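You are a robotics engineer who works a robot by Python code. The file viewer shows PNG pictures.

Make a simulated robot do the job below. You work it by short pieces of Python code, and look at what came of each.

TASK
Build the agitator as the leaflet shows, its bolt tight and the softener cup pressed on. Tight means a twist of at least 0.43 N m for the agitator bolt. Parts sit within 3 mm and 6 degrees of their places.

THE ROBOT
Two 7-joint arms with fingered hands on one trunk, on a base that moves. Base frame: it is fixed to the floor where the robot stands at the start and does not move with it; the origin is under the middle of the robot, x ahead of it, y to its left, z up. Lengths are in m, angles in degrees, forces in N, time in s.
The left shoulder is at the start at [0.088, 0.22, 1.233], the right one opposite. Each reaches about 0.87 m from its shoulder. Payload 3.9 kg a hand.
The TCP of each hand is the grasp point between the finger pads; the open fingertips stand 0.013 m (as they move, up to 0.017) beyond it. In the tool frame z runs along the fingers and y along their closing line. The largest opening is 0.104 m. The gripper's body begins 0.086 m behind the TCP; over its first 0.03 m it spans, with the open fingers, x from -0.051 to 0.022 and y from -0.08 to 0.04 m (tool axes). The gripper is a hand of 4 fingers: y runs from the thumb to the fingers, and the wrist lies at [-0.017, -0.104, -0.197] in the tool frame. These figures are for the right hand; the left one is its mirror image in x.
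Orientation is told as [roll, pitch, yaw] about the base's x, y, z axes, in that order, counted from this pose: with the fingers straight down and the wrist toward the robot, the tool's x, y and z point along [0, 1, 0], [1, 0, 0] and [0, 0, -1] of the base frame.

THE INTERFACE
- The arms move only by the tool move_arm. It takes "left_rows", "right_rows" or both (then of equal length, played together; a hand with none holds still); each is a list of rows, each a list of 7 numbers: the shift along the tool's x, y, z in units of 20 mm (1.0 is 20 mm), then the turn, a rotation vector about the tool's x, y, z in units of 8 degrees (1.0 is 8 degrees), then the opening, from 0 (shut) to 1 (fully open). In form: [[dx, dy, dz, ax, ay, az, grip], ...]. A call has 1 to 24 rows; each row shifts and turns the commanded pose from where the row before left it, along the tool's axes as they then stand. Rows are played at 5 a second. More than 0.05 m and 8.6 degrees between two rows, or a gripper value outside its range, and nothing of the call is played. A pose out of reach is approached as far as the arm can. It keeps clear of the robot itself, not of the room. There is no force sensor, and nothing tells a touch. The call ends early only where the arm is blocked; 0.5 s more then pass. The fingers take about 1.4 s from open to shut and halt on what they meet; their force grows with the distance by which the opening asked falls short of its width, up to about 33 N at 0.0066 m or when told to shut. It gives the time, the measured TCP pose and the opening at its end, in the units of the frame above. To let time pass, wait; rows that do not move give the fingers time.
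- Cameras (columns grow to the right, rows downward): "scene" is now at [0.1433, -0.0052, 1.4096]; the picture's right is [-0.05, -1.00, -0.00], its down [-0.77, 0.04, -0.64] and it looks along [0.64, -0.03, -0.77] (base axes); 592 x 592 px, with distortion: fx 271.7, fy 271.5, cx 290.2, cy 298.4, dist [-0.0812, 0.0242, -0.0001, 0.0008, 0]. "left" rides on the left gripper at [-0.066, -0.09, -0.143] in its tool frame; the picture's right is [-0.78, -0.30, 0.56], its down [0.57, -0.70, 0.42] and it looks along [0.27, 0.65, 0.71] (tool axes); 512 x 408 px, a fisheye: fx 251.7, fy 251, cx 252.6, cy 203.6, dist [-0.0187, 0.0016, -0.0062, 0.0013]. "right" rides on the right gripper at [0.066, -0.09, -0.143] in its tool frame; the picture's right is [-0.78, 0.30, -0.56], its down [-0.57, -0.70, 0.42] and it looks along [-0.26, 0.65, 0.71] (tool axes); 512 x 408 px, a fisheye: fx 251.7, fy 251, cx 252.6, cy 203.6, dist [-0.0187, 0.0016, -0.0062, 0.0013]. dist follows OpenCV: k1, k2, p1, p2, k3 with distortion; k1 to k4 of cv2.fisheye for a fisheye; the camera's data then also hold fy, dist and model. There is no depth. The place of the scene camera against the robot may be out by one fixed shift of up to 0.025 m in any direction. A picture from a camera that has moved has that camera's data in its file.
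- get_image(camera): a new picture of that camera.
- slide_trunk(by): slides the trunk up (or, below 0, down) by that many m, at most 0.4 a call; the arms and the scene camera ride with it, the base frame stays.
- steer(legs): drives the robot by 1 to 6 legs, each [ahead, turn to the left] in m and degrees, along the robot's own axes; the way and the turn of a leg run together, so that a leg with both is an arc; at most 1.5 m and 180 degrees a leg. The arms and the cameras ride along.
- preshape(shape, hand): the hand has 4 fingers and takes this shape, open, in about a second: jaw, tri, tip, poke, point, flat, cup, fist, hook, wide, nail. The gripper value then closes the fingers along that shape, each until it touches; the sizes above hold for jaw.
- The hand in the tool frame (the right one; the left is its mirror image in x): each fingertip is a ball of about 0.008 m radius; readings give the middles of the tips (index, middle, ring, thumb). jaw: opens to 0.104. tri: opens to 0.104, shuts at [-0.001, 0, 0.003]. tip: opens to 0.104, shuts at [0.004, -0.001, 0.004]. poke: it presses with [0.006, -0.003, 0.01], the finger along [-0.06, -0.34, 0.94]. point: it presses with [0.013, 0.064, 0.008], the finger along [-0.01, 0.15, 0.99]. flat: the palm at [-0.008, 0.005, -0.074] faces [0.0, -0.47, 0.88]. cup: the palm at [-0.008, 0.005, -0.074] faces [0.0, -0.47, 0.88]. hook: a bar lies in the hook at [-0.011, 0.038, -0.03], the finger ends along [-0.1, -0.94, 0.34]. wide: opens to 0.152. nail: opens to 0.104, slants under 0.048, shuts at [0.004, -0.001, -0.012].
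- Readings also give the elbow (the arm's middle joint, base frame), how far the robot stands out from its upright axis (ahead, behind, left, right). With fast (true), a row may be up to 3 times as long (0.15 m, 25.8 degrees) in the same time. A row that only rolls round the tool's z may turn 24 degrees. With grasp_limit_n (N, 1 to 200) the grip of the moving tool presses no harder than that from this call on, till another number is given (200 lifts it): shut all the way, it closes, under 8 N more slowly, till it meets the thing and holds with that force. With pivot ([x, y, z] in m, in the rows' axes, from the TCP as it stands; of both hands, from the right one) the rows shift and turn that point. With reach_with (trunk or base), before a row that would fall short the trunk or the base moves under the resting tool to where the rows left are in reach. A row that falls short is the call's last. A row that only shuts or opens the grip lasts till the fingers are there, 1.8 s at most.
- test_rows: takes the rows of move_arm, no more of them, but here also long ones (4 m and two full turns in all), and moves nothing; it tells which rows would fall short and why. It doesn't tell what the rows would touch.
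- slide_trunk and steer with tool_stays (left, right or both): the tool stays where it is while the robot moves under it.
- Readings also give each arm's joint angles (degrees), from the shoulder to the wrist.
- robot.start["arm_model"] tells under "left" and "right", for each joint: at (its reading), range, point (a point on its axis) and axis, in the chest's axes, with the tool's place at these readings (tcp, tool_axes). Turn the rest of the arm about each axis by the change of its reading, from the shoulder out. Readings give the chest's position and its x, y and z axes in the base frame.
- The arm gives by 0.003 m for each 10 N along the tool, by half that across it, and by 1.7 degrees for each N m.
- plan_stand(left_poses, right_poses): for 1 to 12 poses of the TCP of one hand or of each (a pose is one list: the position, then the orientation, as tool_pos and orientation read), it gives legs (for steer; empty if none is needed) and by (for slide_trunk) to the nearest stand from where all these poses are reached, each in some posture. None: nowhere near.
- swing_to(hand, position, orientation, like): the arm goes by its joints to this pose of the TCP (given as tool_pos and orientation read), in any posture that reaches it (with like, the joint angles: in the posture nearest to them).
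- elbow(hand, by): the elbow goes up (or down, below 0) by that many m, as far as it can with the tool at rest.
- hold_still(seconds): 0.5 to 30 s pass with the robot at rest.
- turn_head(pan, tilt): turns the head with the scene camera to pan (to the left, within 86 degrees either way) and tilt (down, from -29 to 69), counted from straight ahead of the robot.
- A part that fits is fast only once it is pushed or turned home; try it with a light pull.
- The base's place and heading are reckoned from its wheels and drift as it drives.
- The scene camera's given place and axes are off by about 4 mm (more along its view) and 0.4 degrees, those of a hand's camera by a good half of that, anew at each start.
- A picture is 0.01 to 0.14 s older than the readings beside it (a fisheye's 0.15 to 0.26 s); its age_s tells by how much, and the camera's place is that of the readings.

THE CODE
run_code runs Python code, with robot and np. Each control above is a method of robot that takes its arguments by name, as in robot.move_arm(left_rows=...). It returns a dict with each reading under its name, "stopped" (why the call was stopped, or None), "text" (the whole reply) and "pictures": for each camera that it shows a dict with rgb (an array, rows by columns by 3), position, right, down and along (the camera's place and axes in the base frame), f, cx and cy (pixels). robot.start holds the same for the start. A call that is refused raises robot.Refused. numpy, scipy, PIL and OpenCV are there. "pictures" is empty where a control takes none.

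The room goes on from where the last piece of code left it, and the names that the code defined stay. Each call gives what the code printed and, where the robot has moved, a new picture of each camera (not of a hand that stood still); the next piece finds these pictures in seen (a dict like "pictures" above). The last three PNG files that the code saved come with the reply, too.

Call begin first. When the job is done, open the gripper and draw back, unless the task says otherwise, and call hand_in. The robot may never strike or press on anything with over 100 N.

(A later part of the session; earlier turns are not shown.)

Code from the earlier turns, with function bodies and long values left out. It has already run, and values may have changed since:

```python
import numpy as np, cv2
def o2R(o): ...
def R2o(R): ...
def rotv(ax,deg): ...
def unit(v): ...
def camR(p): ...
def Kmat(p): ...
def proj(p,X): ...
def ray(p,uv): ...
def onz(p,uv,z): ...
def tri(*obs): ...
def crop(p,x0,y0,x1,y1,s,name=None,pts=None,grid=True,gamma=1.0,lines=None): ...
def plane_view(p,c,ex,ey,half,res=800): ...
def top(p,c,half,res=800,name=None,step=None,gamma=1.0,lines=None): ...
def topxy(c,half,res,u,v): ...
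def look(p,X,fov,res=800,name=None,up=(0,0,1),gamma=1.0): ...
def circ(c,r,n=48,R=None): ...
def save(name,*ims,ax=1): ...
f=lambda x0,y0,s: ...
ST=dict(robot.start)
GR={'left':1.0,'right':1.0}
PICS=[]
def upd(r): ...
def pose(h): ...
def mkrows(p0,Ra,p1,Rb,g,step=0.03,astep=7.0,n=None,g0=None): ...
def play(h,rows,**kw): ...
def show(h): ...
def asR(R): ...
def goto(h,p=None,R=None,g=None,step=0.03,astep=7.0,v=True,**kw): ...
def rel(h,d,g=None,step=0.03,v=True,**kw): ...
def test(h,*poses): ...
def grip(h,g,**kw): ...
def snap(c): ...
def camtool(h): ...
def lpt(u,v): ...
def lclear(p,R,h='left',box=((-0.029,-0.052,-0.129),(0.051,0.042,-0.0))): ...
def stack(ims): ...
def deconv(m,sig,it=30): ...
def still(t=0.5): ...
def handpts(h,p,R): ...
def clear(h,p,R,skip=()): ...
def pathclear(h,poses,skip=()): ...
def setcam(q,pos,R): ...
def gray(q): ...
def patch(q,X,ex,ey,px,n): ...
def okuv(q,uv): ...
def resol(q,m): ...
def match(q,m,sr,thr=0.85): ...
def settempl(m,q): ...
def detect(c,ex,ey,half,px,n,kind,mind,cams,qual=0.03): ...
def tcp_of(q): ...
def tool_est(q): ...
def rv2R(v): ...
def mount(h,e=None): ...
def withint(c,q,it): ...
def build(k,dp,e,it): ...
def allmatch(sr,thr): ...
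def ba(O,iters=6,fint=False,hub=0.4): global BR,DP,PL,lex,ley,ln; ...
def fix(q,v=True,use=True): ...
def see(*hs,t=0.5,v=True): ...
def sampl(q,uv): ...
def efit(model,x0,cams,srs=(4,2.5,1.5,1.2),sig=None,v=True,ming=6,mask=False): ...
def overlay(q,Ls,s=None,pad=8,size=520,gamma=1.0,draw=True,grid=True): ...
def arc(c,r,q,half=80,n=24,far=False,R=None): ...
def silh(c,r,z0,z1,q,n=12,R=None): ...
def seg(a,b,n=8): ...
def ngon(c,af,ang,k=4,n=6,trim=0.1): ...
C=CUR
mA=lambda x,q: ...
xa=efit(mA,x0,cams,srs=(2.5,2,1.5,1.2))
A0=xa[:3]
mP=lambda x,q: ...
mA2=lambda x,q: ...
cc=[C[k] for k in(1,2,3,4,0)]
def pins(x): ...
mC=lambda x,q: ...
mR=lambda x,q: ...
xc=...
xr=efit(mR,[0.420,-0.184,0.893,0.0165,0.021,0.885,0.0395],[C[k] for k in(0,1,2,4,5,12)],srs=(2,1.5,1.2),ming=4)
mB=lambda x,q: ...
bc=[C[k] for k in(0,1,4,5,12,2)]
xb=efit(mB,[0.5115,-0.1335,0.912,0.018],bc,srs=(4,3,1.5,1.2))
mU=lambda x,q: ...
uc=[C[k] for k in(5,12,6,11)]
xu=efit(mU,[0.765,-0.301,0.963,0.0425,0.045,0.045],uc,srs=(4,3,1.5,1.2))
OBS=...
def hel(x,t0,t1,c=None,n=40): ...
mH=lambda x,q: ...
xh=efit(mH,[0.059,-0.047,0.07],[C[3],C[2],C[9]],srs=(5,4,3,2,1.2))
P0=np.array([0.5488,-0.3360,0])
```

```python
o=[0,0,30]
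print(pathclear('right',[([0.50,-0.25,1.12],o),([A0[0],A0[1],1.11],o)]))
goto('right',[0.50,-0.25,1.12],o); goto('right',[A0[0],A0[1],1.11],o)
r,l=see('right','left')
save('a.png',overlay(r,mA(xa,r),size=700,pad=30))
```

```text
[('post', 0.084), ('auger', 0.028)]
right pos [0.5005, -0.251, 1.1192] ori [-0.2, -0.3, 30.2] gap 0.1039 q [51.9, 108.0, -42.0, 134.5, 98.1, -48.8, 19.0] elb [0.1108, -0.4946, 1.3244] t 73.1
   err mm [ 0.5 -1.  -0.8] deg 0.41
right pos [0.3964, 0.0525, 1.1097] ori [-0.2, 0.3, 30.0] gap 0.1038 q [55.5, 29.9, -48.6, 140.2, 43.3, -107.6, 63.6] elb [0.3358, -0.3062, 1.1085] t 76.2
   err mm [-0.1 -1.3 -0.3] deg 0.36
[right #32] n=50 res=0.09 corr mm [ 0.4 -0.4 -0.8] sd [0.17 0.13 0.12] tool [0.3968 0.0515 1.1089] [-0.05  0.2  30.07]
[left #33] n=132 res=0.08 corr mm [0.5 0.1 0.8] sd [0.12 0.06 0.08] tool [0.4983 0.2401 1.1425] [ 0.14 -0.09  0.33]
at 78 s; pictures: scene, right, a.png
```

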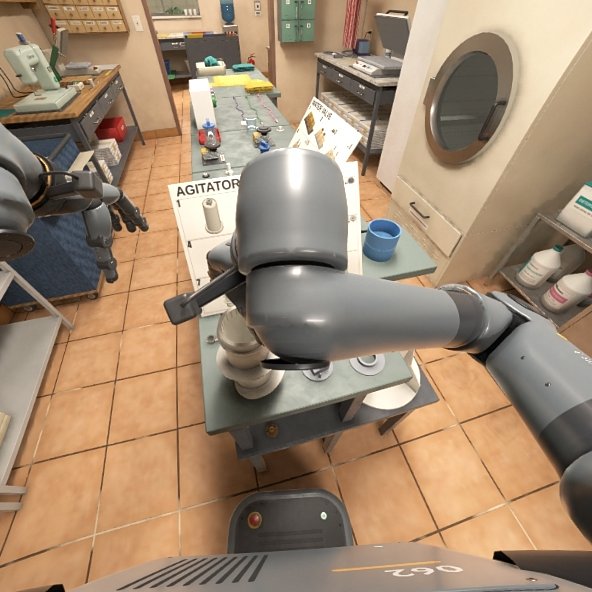

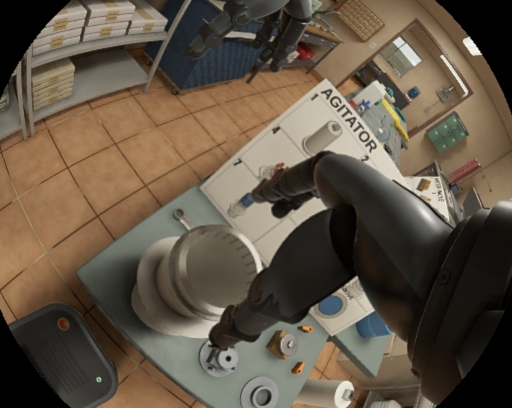

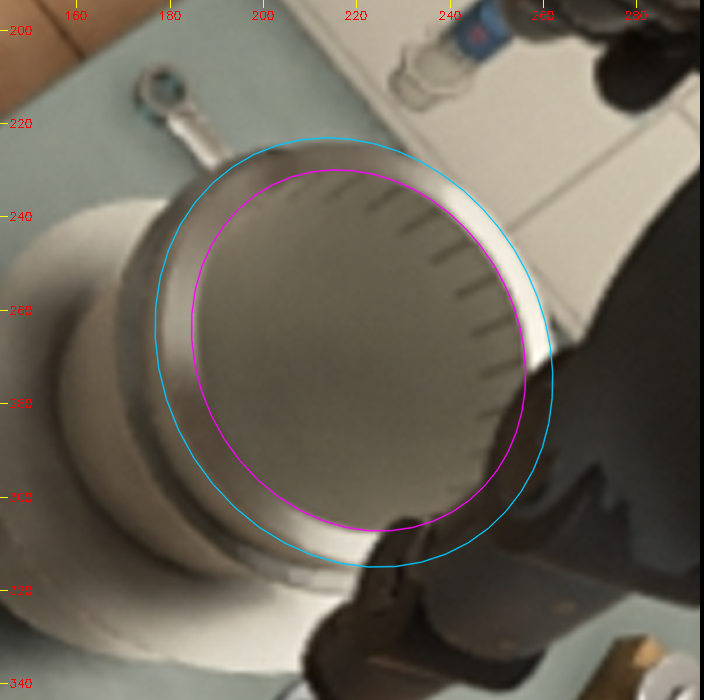

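```python
def fine(h,c,p,R=None,g=None,step=0.015,astep=5,n=None,**kw):
    R=c['tR'] if R is None else asR(R); g=GR[h] if g is None else g
    return play(h,mkrows(c['tp'],c['tR'],np.array(p,float),R,g,step,astep,n=n),**kw)
def balls(c,h=None):
    h=h or c['cam']; return [c['tp']+c['tR']@np.array(t) for t in c['st'][h+'_fingertips']]
def sph(q,X,r):
    d=unit(X-q['position']); a=unit(np.cross(d,[0.1,0.2,1])); b=np.cross(d,a); t=np.linspace(0,2*np.pi,25)[:,None]; return X+r*(np.cos(t)*a+np.sin(t)*b)
fine('right',r,[A0[0],A0[1],1.075],o); r=see('right')
fine('right',r,[A0[0],A0[1],1.046],o,step=0.008); r,l=see('right','left')
save('a.png',overlay(r,mA(xa,r)+[sph(r,b,0.008) for b in balls(r)],size=700,pad=20),overlay(l,mA(xa,l)+[sph(l,b,0.008) for b in balls(r)],size=700,pad=20))
```

```text
[right #34] n=47 res=0.11 corr mm [ 0.7 -0.2 -0.8] sd [0.2  0.14 0.11] tool [0.3964 0.0553 1.0755] [-0.06  0.24 30.06]
[right #35] n=46 res=0.13 corr mm [-0.1  0.2 -0.9] sd [0.21 0.14 0.12] tool [0.3967 0.0536 1.0464] [ 0.35  0.03 30.07]
[left #36] n=133 res=0.08 corr mm [ 0.5 -0.2  0.8] sd [0.12 0.06 0.08] tool [0.4982 0.24   1.1426] [ 0.15 -0.09  0.33]
at 85 s; pictures: scene, right, a.png
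```

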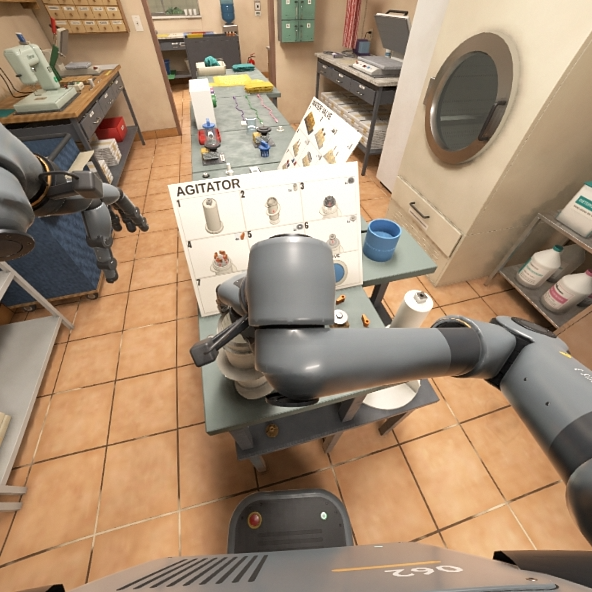

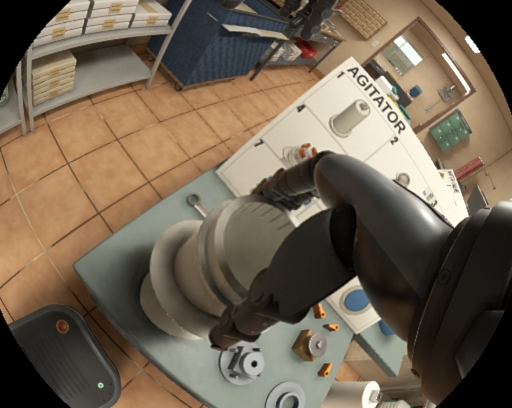

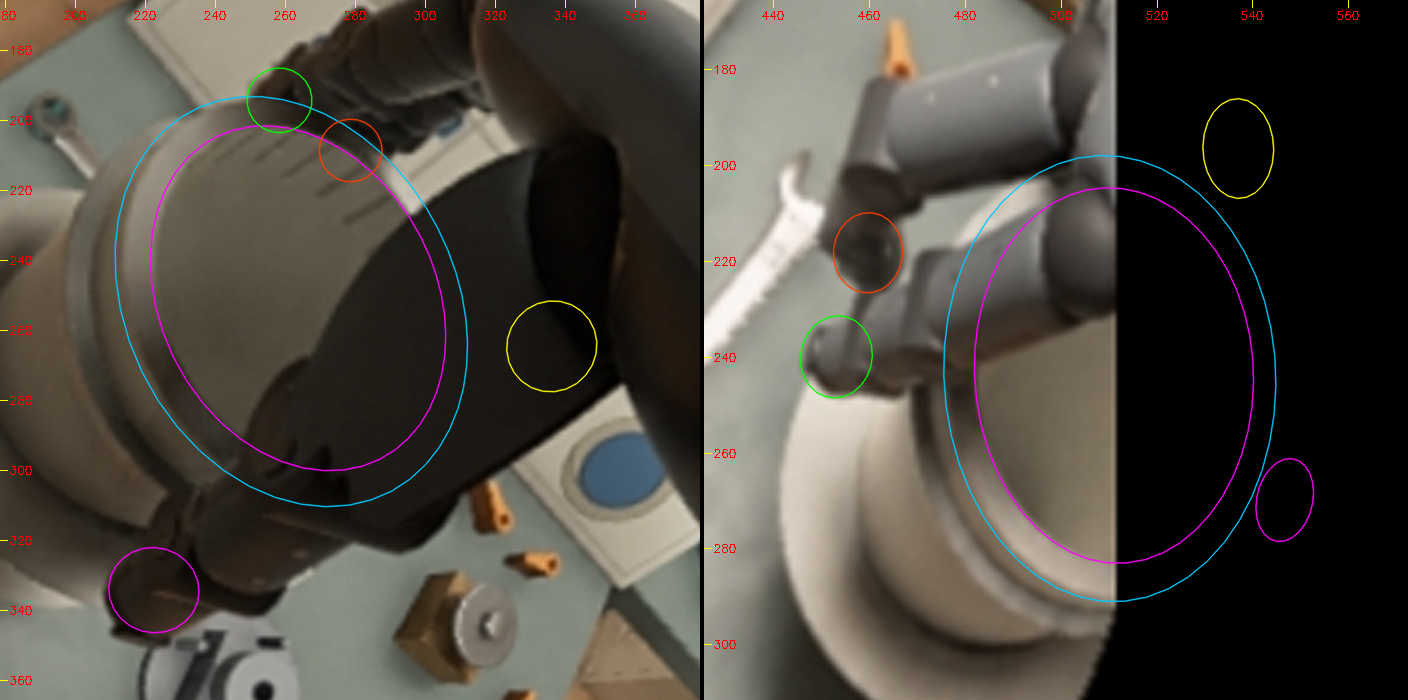

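```python
grip('right',0.0,grasp_limit_n=6)
r,l=see('right','left',t=1.0); print(ST['right_finger_gap'],ST['right_fingertips'])
save('a.png',overlay(r,mA(xa,r)+[sph(r,b,0.008) for b in balls(r)],size=700,pad=20),overlay(l,mA(xa,l)+[sph(l,b,0.008) for b in balls(r)],size=700,pad=20))
```

```text
right gap 0.0823 tips [[0.0106, 0.0514, 0.0039], [-0.0106, 0.0486, 0.0041], [-0.0306, -0.0075, -0.056], [0.0001, -0.0487, 0.0033]]
[right #37] n=46 res=0.11 corr mm [-0.   0.3 -0.8] sd [0.21 0.14 0.12] tool [0.3969 0.0538 1.046 ] [ 0.37  0.07 30.07]
[left #38] n=133 res=0.08 corr mm [ 0.5 -0.2  0.8] sd [0.12 0.06 0.08] tool [0.4984 0.2401 1.1425] [ 0.14 -0.08  0.32]
0.0819 [[0.0107, 0.0492, 0.0039], [-0.0113, 0.0481, 0.0037], [-0.0308, -0.0047, -0.0629], [0.0001, -0.0487, 0.0033]]
at 90 s; pictures: scene, right, a.png
```

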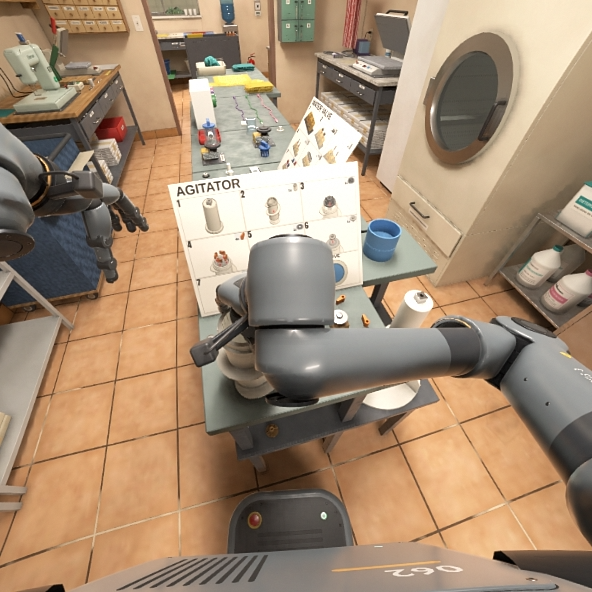

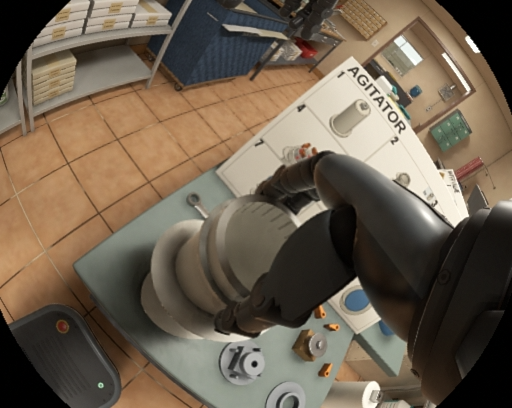

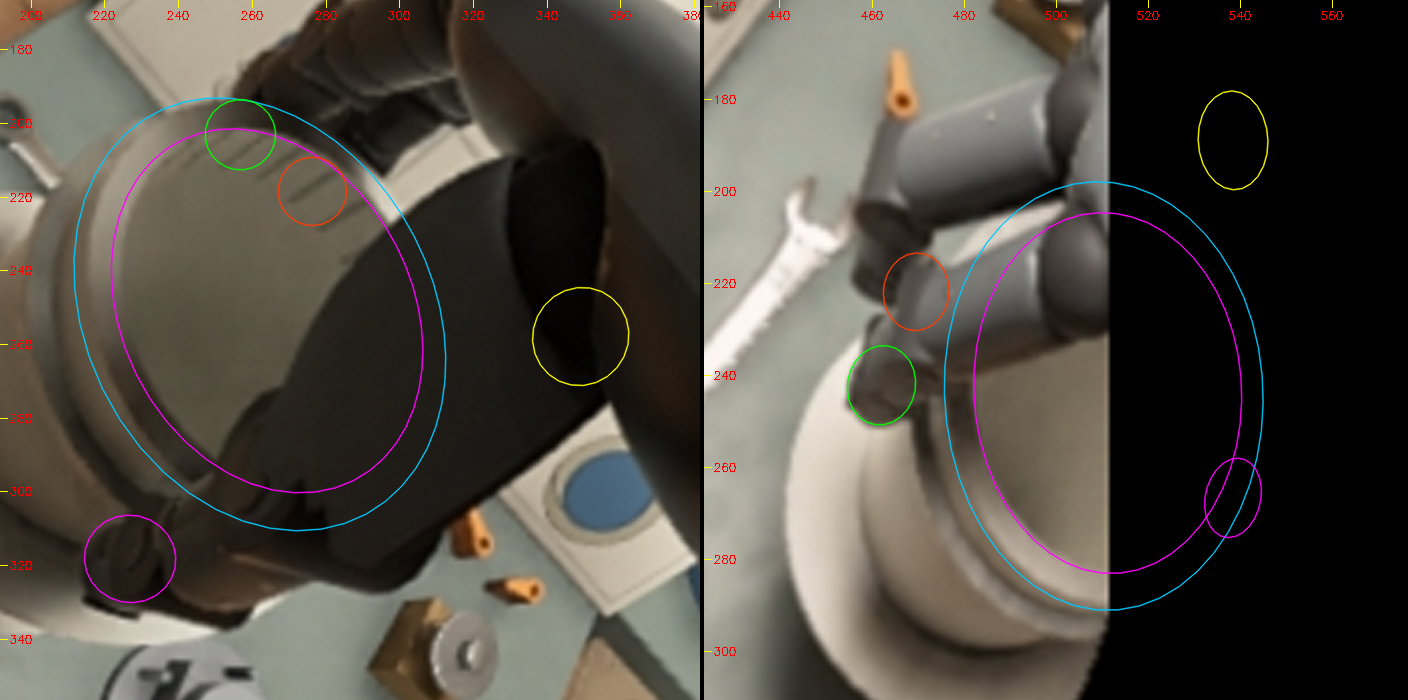

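```python
grip('right',0.0,grasp_limit_n=20); still(0.7)
rel('right',[0,0,0.02],step=0.005)
r,l,s=see('right','left','scene',t=0.8); print(ST['right_finger_gap'],ST['right_fingertips'])
def augR(x): return rv2R([x[3],x[4],0])
def mAug(x,q):
    R=augR(x); c=np.array(x[:3])
    return [circ(c,0.0346,R=R),circ(c,0.0412,R=R),arc(c+R@[0,0,-0.0148],0.0442,q,60,R=R),hel([xh[0],xh[1],xh[2]],-260,-100,c=np.zeros(3))@R.T+c,hel(xh,-600,-450,c=np.zeros(3))@R.T+c,arc(c+R@[0,0,-0.1843],0.0412,q,40,R=R)]
x=[A0[0],A0[1],A0[2]+0.02,0,0]
save('a.png',*[overlay(q,mAug(x,q),size=520,pad=10) for q in (r,l,s)])
```

```text
right gap 0.0767 tips [[0.0109, 0.0497, 0.0041], [-0.0122, 0.0468, 0.0038], [-0.03, -0.0051, -0.0644], [0.0002, -0.0473, 0.0032]]
right pos [0.3973, 0.0558, 1.0673] ori [0.3, 0.0, 30.1] gap 0.0779 q [50.9, 32.0, -54.6, 140.2, 36.2, -101.9, 63.3] elb [0.3181, -0.3171, 1.0896] t 95.3
[right #39] n=47 res=0.10 corr mm [ 0.6 -0.8  0.7] sd [0.21 0.14 0.12] tool [0.3967 0.0549 1.0673] [ 0.38  0.05 30.07]
[left #40] n=133 res=0.08 corr mm [ 0.5 -0.1  0.8] sd [0.12 0.06 0.08] tool [0.4985 0.2401 1.1424] [ 0.14 -0.08  0.33]
[scene #41] n=77 res=0.11 corr mm [-0.3  0.1  0.1] sd [0.27 0.14 0.11] tool [ 0.1565 -0.0059  1.4111] 
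0.078 [[0.0106, 0.0486, 0.0036], [-0.0122, 0.0468, 0.0038], [-0.03, -0.0051, -0.0644], [0.0002, -0.0473, 0.0032]]
at 98 s; pictures: scene, right, a.png
```

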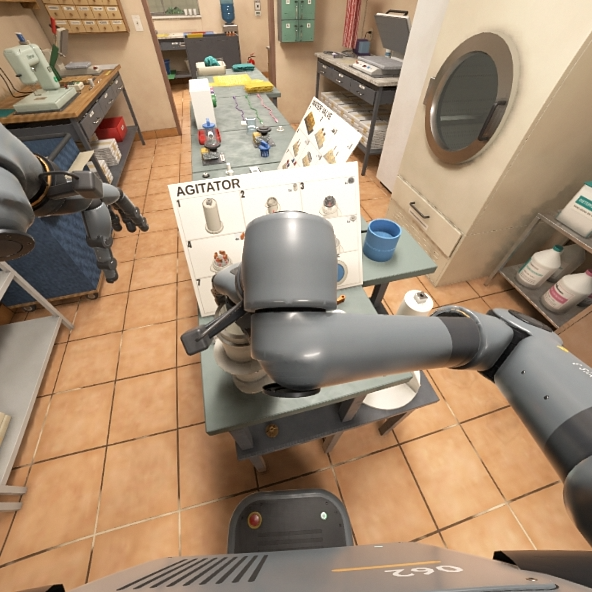

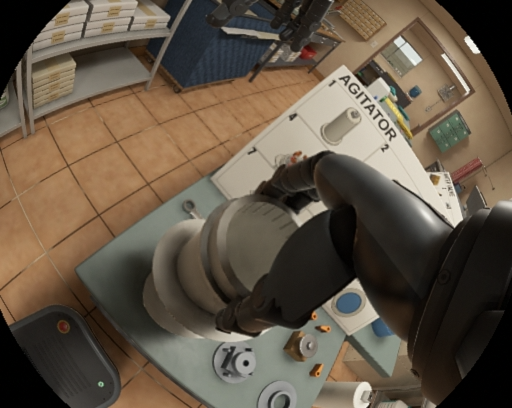

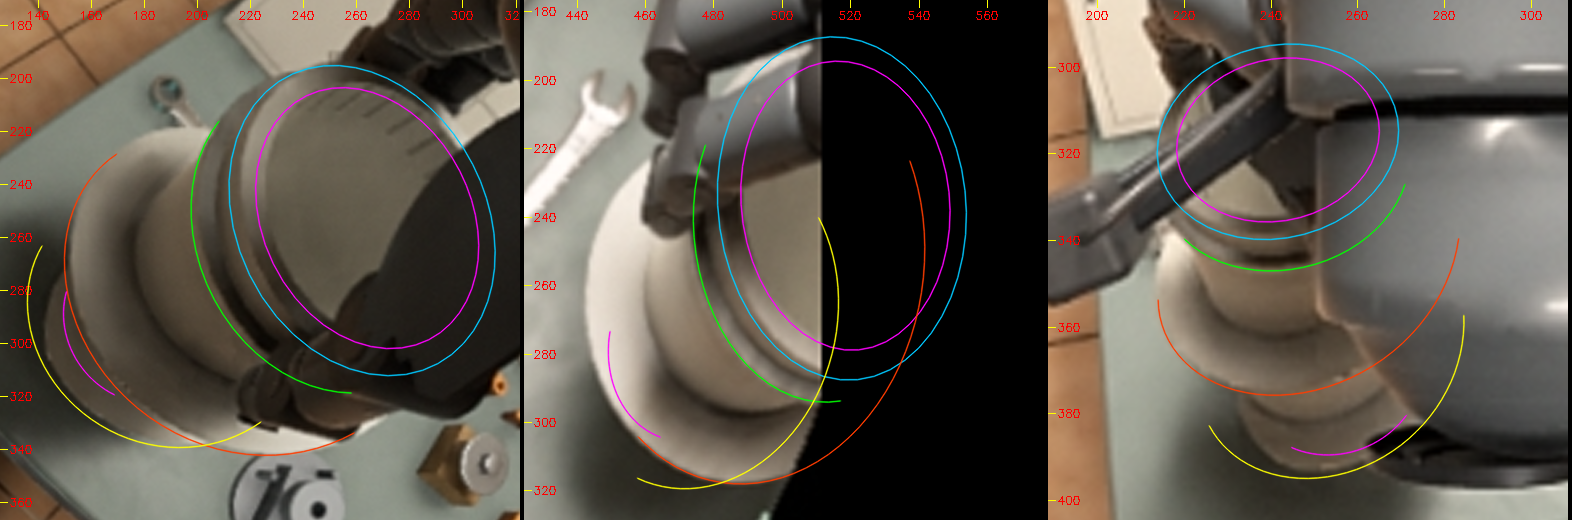

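```python
goto('right',[A0[0],A0[1],1.125],o,step=0.015)
goto('right',[0.47,-0.20,1.125],o,step=0.02); goto('right',[P0[0],P0[1],1.115],o,step=0.02)
del OBS['auger']
pl=[([0.50,0.10,1.08],[0,0,-25]),([0.53,-0.04,0.98],[0,0,-45])]
print(pathclear('left',pl)); test('left',*pl)
```

```text
right pos [0.3966, 0.0526, 1.1257] ori [-0.2, -0.2, 29.8] gap 0.0104 q [59.3, 31.7, -47.7, 140.2, 47.3, -107.0, 66.0] elb [0.3422, -0.306, 1.1318] t 101.6
   err mm [ 0.1 -1.2  0.7] deg 0.35
right pos [0.4337, -0.0648, 1.1259] ori [0.3, 0.2, 29.9] gap 0.0 q [37.6, 29.8, -22.5, 143.8, 45.3, -114.9, 39.5] elb [0.2765, -0.3329, 1.0423] t 103.9
   err mm [-36.3 135.2   0.9] deg 0.37
right pos [0.5472, -0.3377, 1.1151] ori [-0.3, 0.1, 30.0] gap 0.0 q [23.3, 55.2, 9.3, 115.4, 70.9, -94.9, -0.6] elb [0.1947, -0.4554, 1.0922] t 107.6
   err mm [-1.6 -1.7  0.1] deg 0.32
[('leaflet', 0.073), ('leaflet', 0.028)]
every row is in reach
left fingertips at the last pose, as now bent (base frame): [[0.562, -0.09, 0.977], [0.579, -0.075, 0.976], [0.596, -0.058, 0.979], [0.486, 0.003, 0.979]]
at 108 s; pictures: scene, right
```

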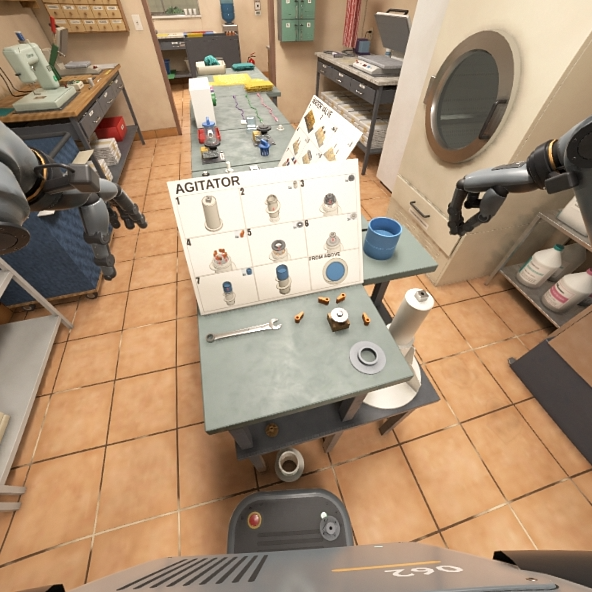

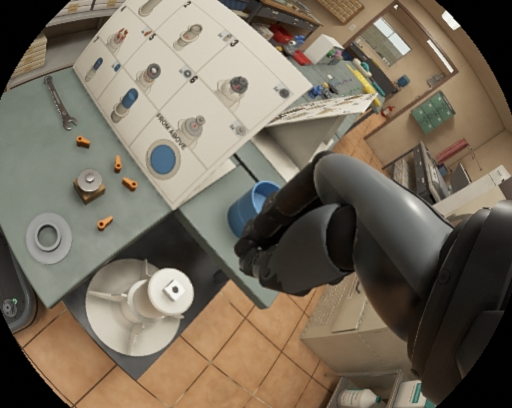

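```python
s,r,l=see('scene','right','left')
save('a.png',crop(s,215,400,375,570,6))
save('b.png',top(s,[0.48,-0.03,0.89],0.24,780),top(r,[0.48,-0.1,0.89],0.2,780))
print(onz(s,(289,464),0.184),onz(s,(289,464),0.1),tri((s,(331,527)),(r,(10,308))))
```

```text
[scene #42] n=151 res=0.10 corr mm [-0.3  0.1  0.2] sd [0.19 0.1  0.09] tool [ 0.1563 -0.0061  1.4051] 
[right #43] n=112 res=0.07 corr mm [ 0.4 -0.  -0.3] sd [0.17 0.09 0.13] tool [ 0.5476 -0.3384  1.1146] [-0.31  0.02 29.88]
[left #44] n=133 res=0.07 corr mm [ 0.6 -0.1  0.9] sd [0.12 0.06 0.08] tool [0.4983 0.2399 1.1426] [ 0.15 -0.08  0.32]
[ 0.319  -0.0086  0.184 ] [ 0.3302 -0.0088  0.1   ] (array([ 0.1135, -0.1371,  0.2575]), [[-0.5, -0.5], [-0.1, 0.5]])
at 112 s; pictures: scene, a.png, b.png
```

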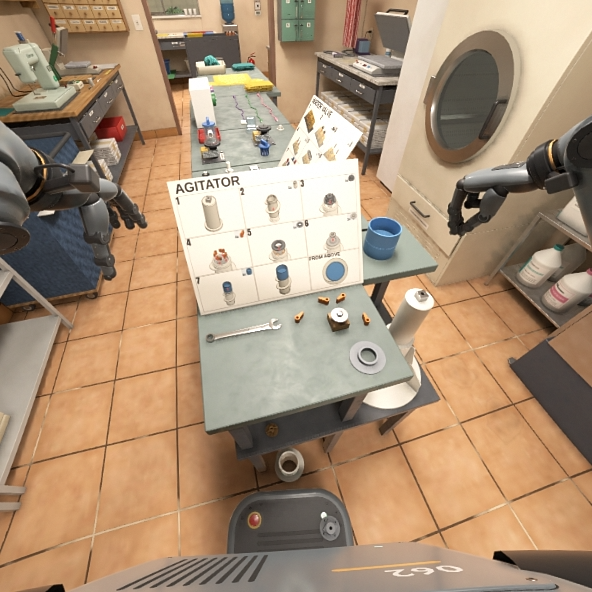

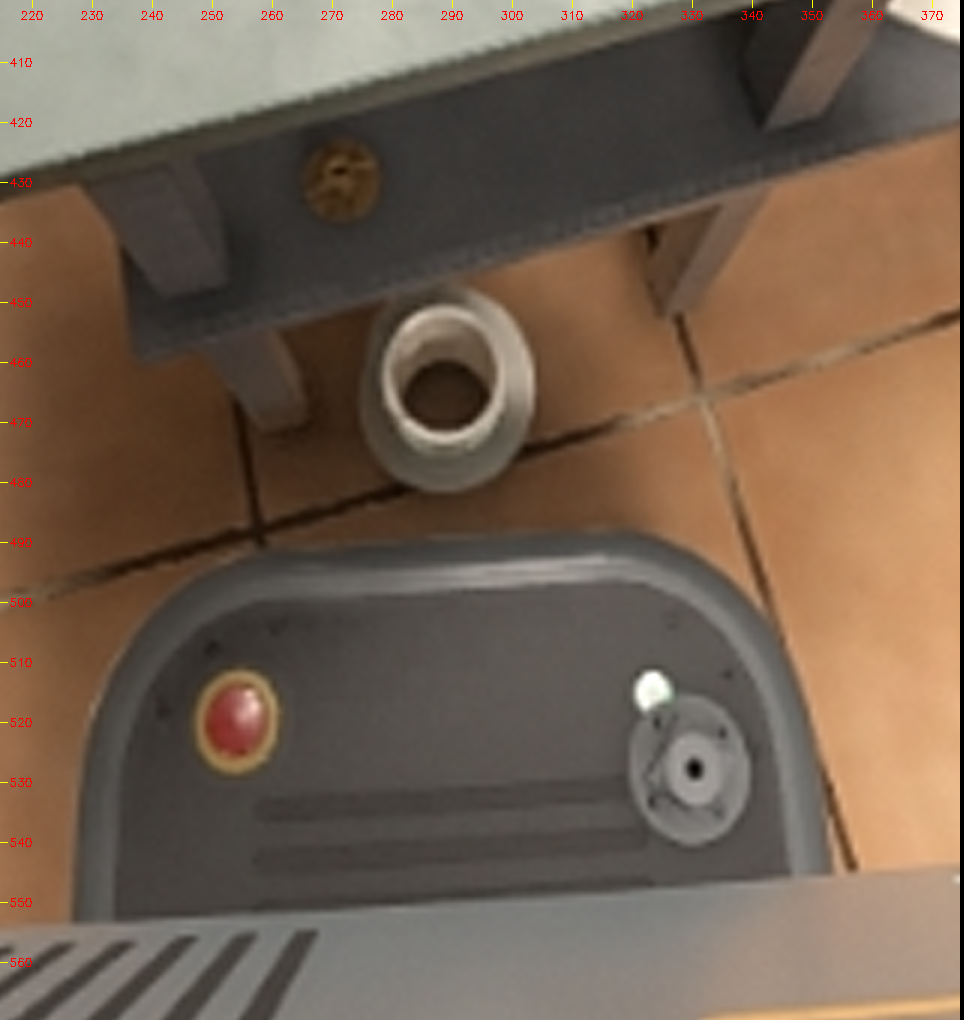

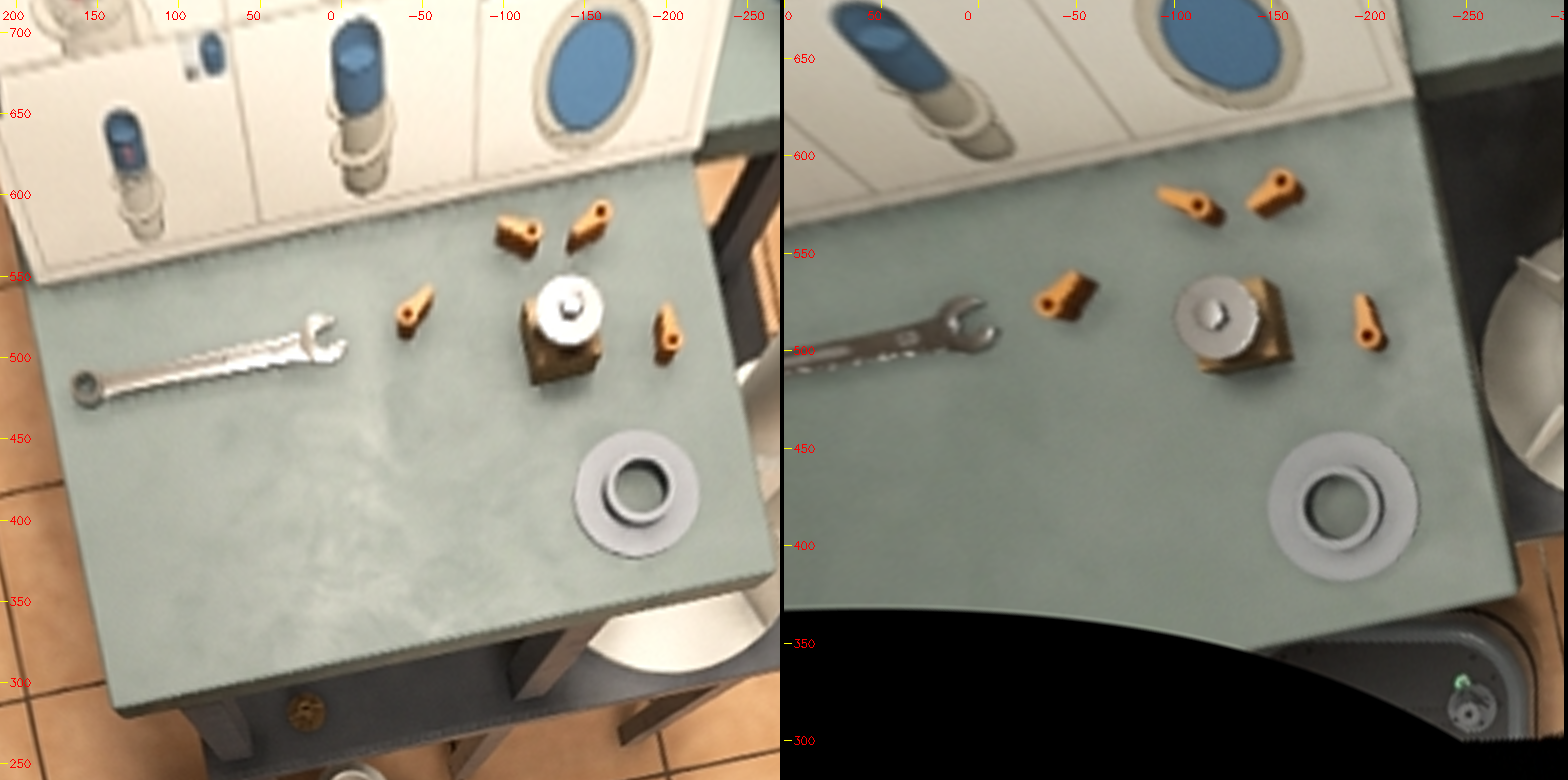

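```python
r37,l38,r39,l40,s41=[fix(PICS[i],v=False) for i in (37,38,39,40,41)]
def mAug2(x,q):
    R=augR(x); c=np.array(x[:3]); L=[circ(c,0.0346,R=R),arc(c+R@[0,0,-0.0148],0.0442,q,50,R=R)]
    if q['cam']=='right': L+=silh(c,0.0412,-0.055,-0.025,q,R=R)[:2]
    return L
xx=efit(lambda x,q:[circ(x[:3],0.0346,R=augR(x)),arc(np.array(x[:3])+augR(x)@[0,0,-0.0148],0.0442,q,50,R=augR(x))],[A0[0],A0[1],A0[2]+0.02,0,0],[r39,l40],srs=(3,2,1.5,1.2),mask=True)
print(np.degrees(xx[3:]),r39['tR'].T@(xx[:3]-r39['tp']),r37['tR'].T@(A0-r37['tp']))
save('a.png',crop(r37,130,170,340,360,3.7,gamma=0.6),crop(r39,130,170,340,360,3.7,gamma=0.6))
save('b.png',crop(l38,420,160,512,330,5,gamma=0.7),crop(l40,420,160,512,330,5,gamma=0.7))
```

```text
fit [0.3974 0.0545 1.0882 0.068  0.0208] sd*1000 [ 0.22  0.2   0.48 17.   12.88] n 49 / 142 med 0.15
[3.8974 1.1923] [-0.0006  0.0003 -0.0209] [ 0.0003 -0.0004 -0.0205]
at 112 s; pictures: a.png, b.png
```

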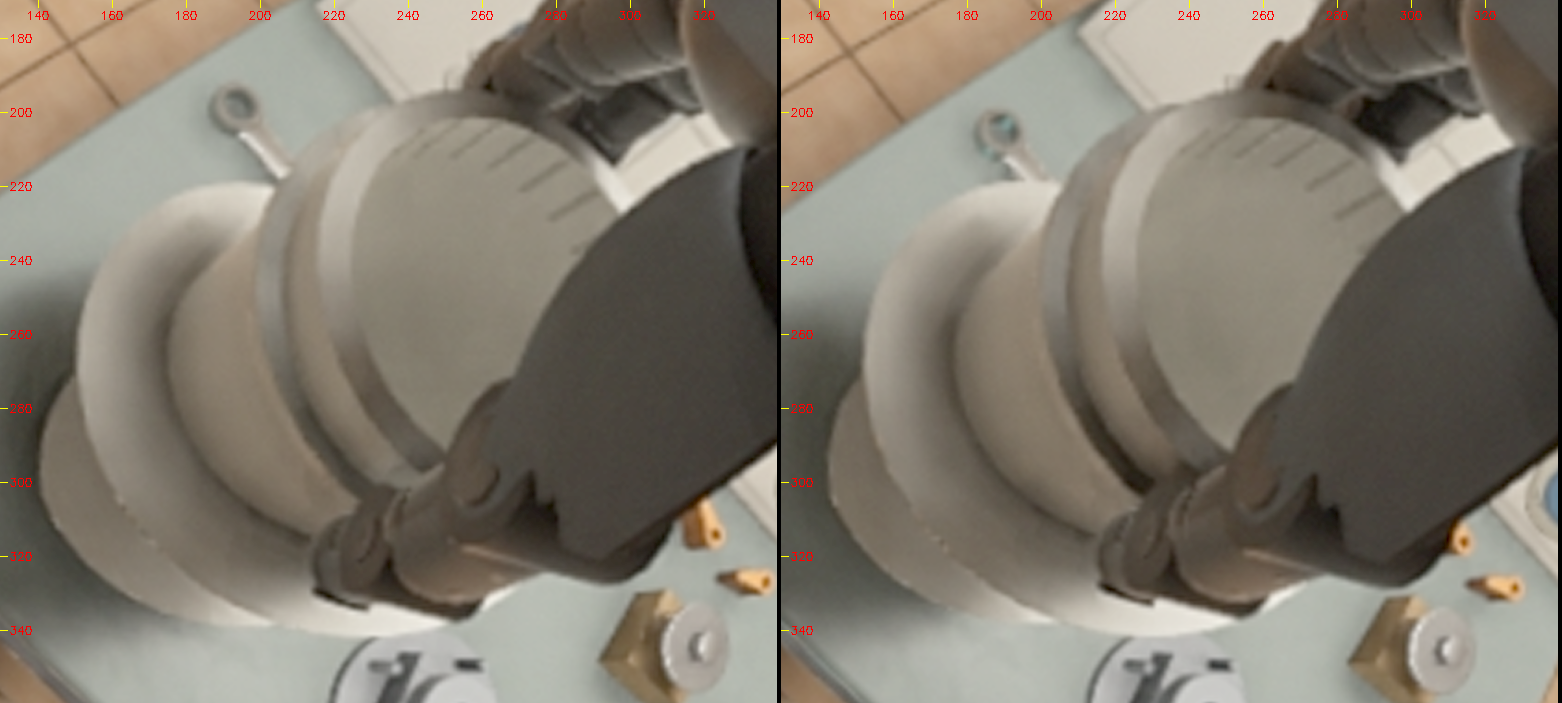

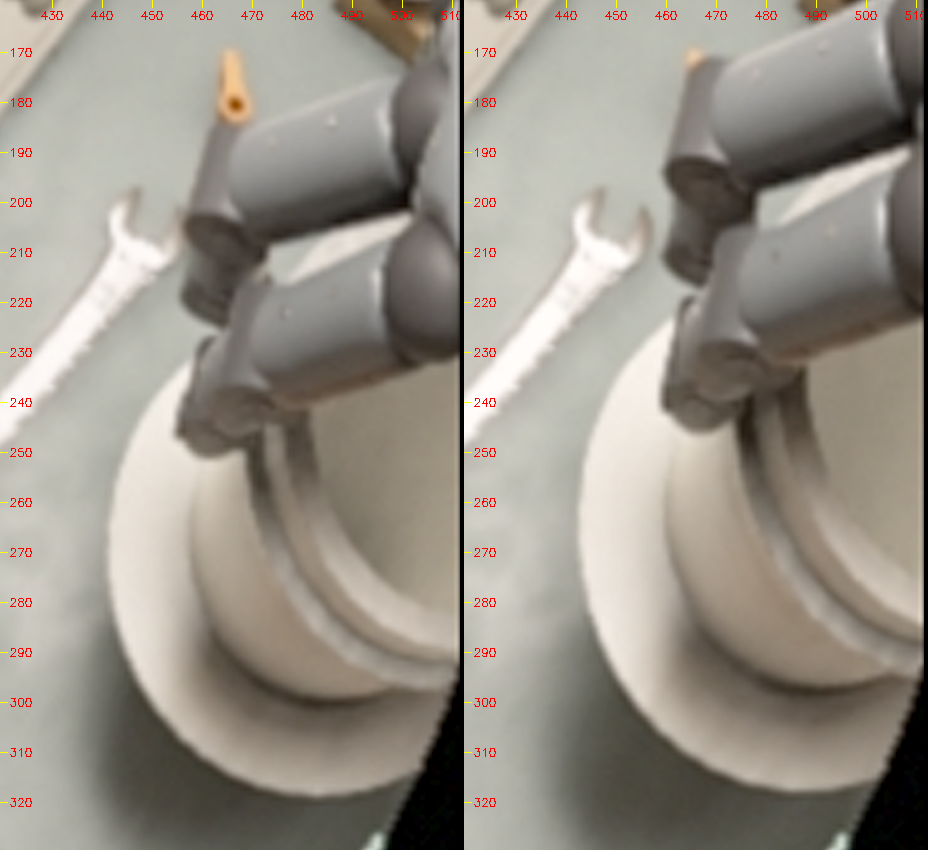

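```python
ims=[]
for pan,tilt in((-85,50),(85,50),(0,68)):
    upd(robot.turn_head(pan=pan,tilt=tilt)); still(); q=snap('scene'); ims.append(q); print(q['position'],q['along'])
HV=ims
save('a.png',ims[0]['rgb'],ims[1]['rgb'])
save('b.png',top(ims[0],[0,-0.6,0],1.0,750,step=0.1),top(ims[1],[0,0.6,0],1.0,750,step=0.1))
print(ST['stands out'],ST['trunk travel left (down, up)'])
```

```text
[ 0.0583 -0.0936  1.4101] [ 0.0556 -0.6402 -0.7662]
[0.0583 0.0935 1.4101] [ 0.0554  0.6404 -0.766 ]
[0.1169 0.     1.3847] [ 0.3747  0.0004 -0.9271]
[0.603, 0.235, 0.57, 0.532] [-0.675, 0.265]
at 124 s; pictures: scene, a.png, b.png
```

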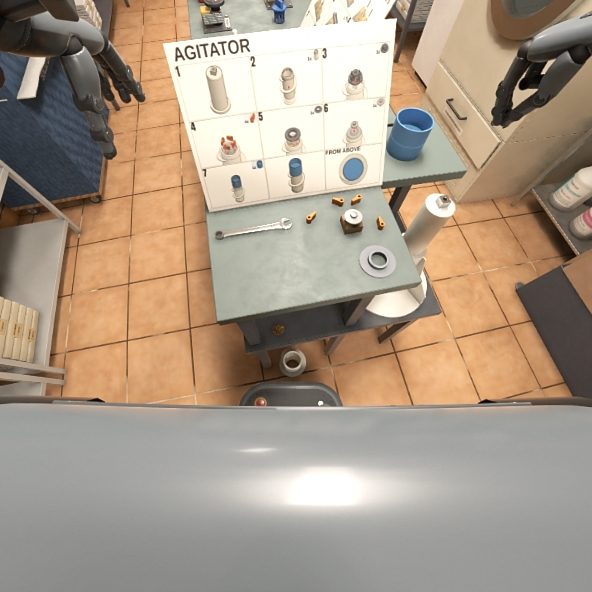

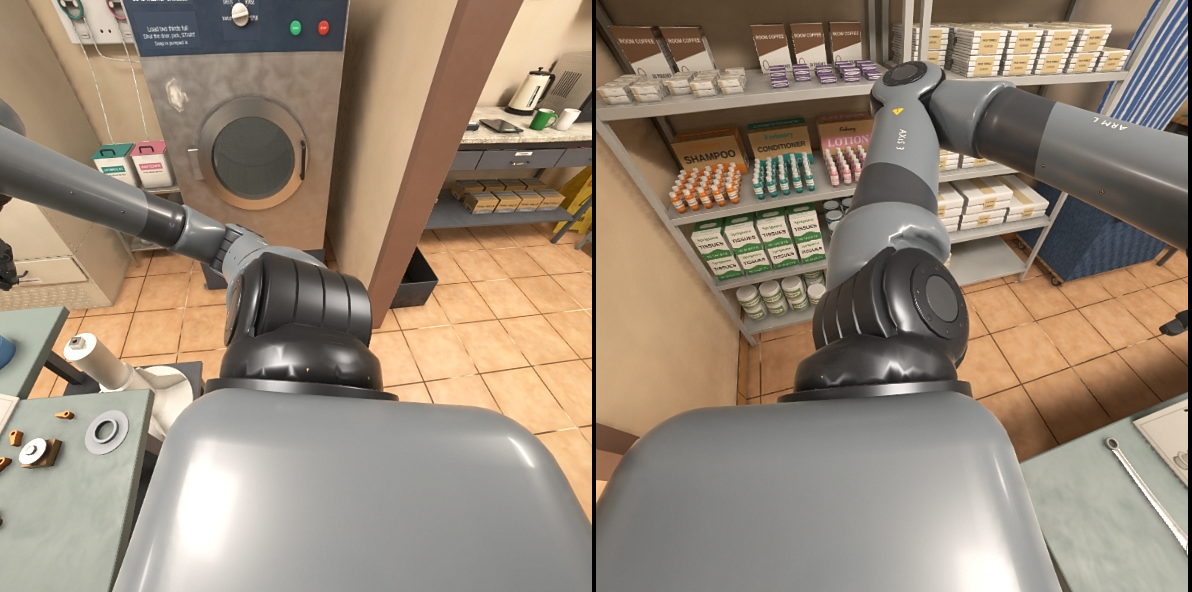

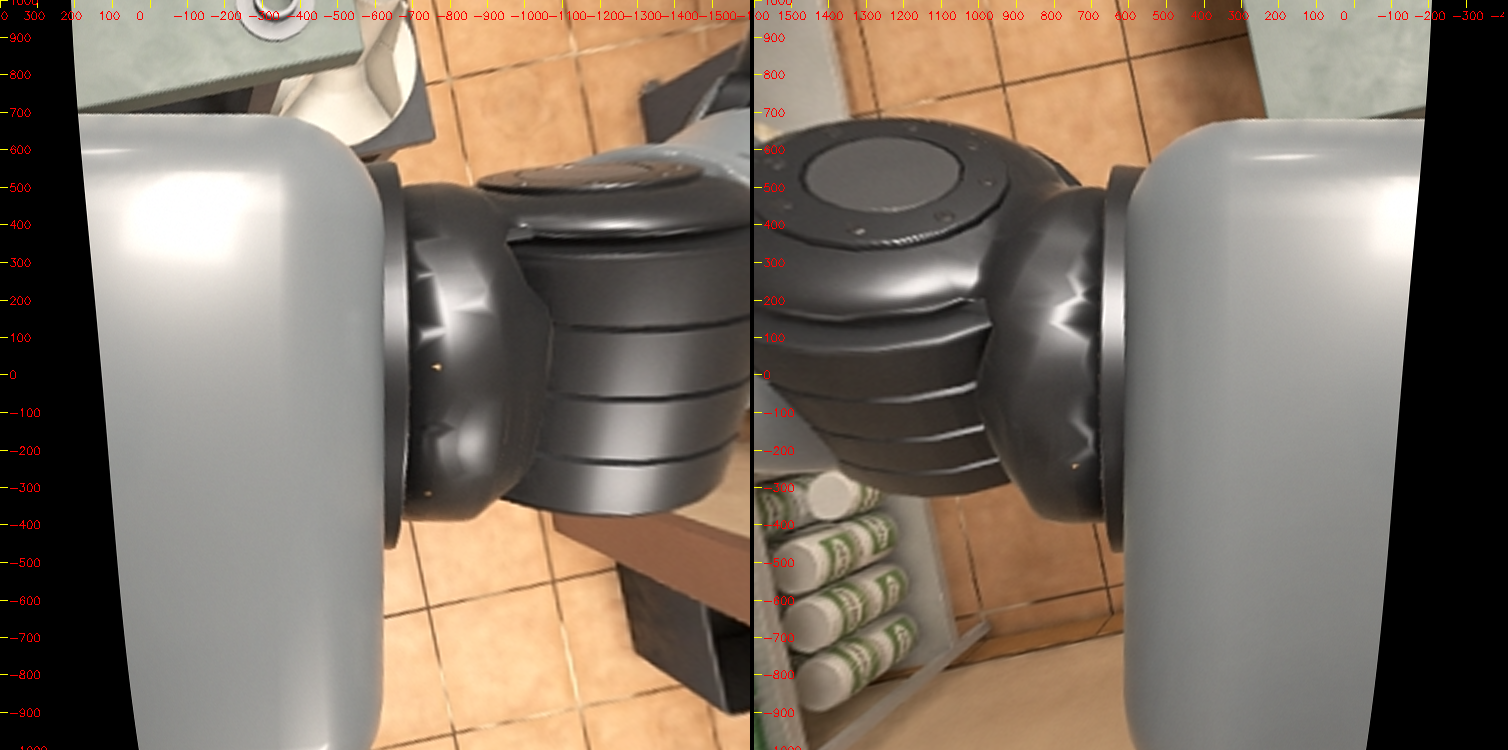

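```python
upd(robot.turn_head(pan=0,tilt=52))
grip('right',1.0,grasp_limit_n=8)
test('left',([0.40,0.42,1.12],[0,0,0]),([0.32,0.48,1.0],[0,0,0]))
test('right',([0.42,-0.50,1.08],[0,0,30]),([0.25,-0.52,0.9],[0,0,60]),([0.16,-0.45,0.75],[0,0,90]))
for Y in (60,90,120):
    r_=robot.plan_stand(right_poses=[[0.1135,-0.137,0.255,0,0,Y],[0.1135,-0.137,0.33,0,0,Y]]); print(Y,r_['text'])
```

```text
right gap 0.1039 tips [[0.0123, 0.0597, 0.0026], [-0.0113, 0.0599, 0.0033], [-0.0302, -0.007, -0.0533], [-0.0002, -0.0606, 0.0009]]
every row is in reach
left fingertips at the last pose, as now bent (base frame): [[0.378, 0.469, 0.997], [0.379, 0.492, 0.996], [0.379, 0.516, 0.999], [0.259, 0.481, 0.999]]
every row is in reach
right fingertips at the last pose, as now bent (base frame): [[0.148, -0.389, 0.746], [0.171, -0.388, 0.745], [0.19, -0.455, 0.803], [0.16, -0.508, 0.748]]
60 legs: [[0.0, -90.0], [-0.15, 0.0], [0.0, 90.0]]
by: -0.3
90 legs: [[-0.15, 0.0]]
by: -0.3
120 legs: [[0.0, -90.0], [-0.15, 0.0], [0.0, 90.0]]
by: -0.3
at 129 s; pictures: scene, right
```

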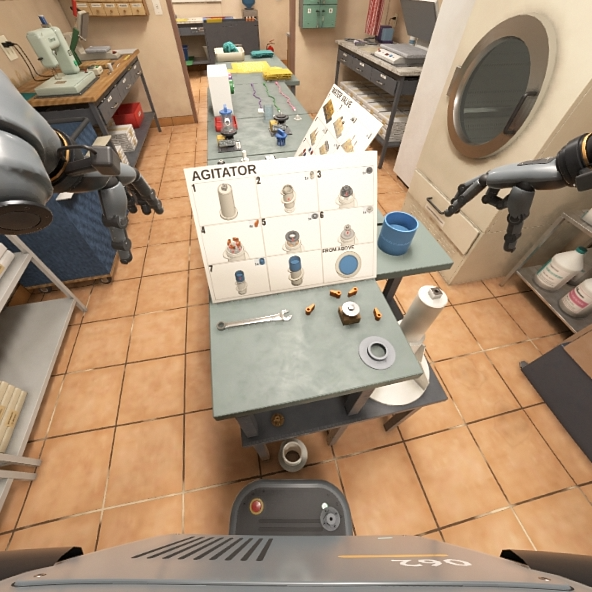

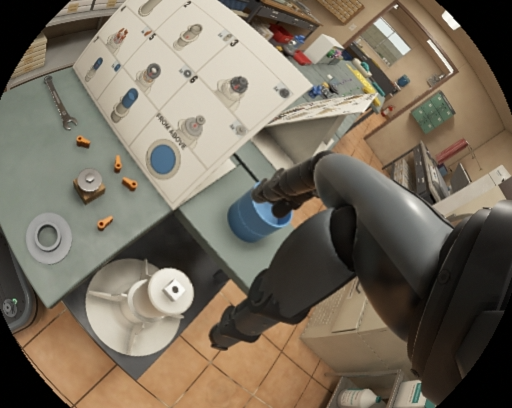

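```python
goto('left',[0.40,0.42,1.12],[0,0,0]); goto('left',[0.32,0.48,1.0],[0,0,0])
goto('right',[0.42,-0.50,1.08],[0,0,30]); goto('right',[0.25,-0.52,0.9],[0,0,60]); goto('right',[0.16,-0.45,0.75],[0,0,90])
r,s=see('right','scene')
save('a.png',crop(r,0,0,512,408,2.2,gamma=0.7))
```

```text
left pos [0.4006, 0.4209, 1.1214] ori [-0.2, 0.1, -0.2] gap 0.0942 q [61.5, 146.7, -64.1, 143.0, 109.3, -37.9, 18.3] elb [-0.0485, 0.4236, 1.3907] t 133.2
   err mm [0.6 0.9 1.4] deg 0.3
left pos [0.3919, 0.4311, 1.1095] ori [-0.2, 0.0, -0.2] gap 0.0942 q [67.4, 146.6, -72.6, 143.9, 104.2, -38.4, 18.0] elb [-0.0556, 0.4291, 1.3698] t 133.9
   err mm [ 71.9 -48.9 109.5] deg 0.28
right pos [0.4202, -0.4981, 1.0814] ori [0.3, -0.3, 29.9] gap 0.1039 q [-6.8, 56.2, 42.4, 114.7, 84.9, -98.1, -23.0] elb [0.0654, -0.4755, 1.0781] t 136.1
   err mm [0.2 1.9 1.4] deg 0.44
right pos [0.2478, -0.518, 0.8982] ori [0.1, 0.2, 59.7] gap 0.1039 q [-35.8, 40.5, 46.0, 114.3, 93.4, -98.3, -74.7] elb [-0.0779, -0.4128, 1.0565] t 138.5
   err mm [-2.2  2.  -1.8] deg 0.37
right pos [0.1629, -0.4525, 0.7503] ori [-0.3, 0.0, 90.2] gap 0.1039 q [-42.8, 34.4, 25.4, 111.7, 81.5, -95.1, -110.4] elb [-0.1091, -0.3808, 1.0509] t 140.5
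   err mm [ 2.9 -2.5  0.3] deg 0.36
[right #48] n=14 res=0.10 corr mm [ 0.1  0.4 -1.1] sd [0.46 0.39 0.37] tool [ 0.1625 -0.4507  0.7504] [-0.2   0.01 90.08]
[scene #49] n=144 res=0.10 corr mm [-0.4  0.   0.2] sd [0.2  0.11 0.1 ] tool [ 0.1542 -0.001   1.4032]
at 142 s; pictures: scene, right, left, a.png
```

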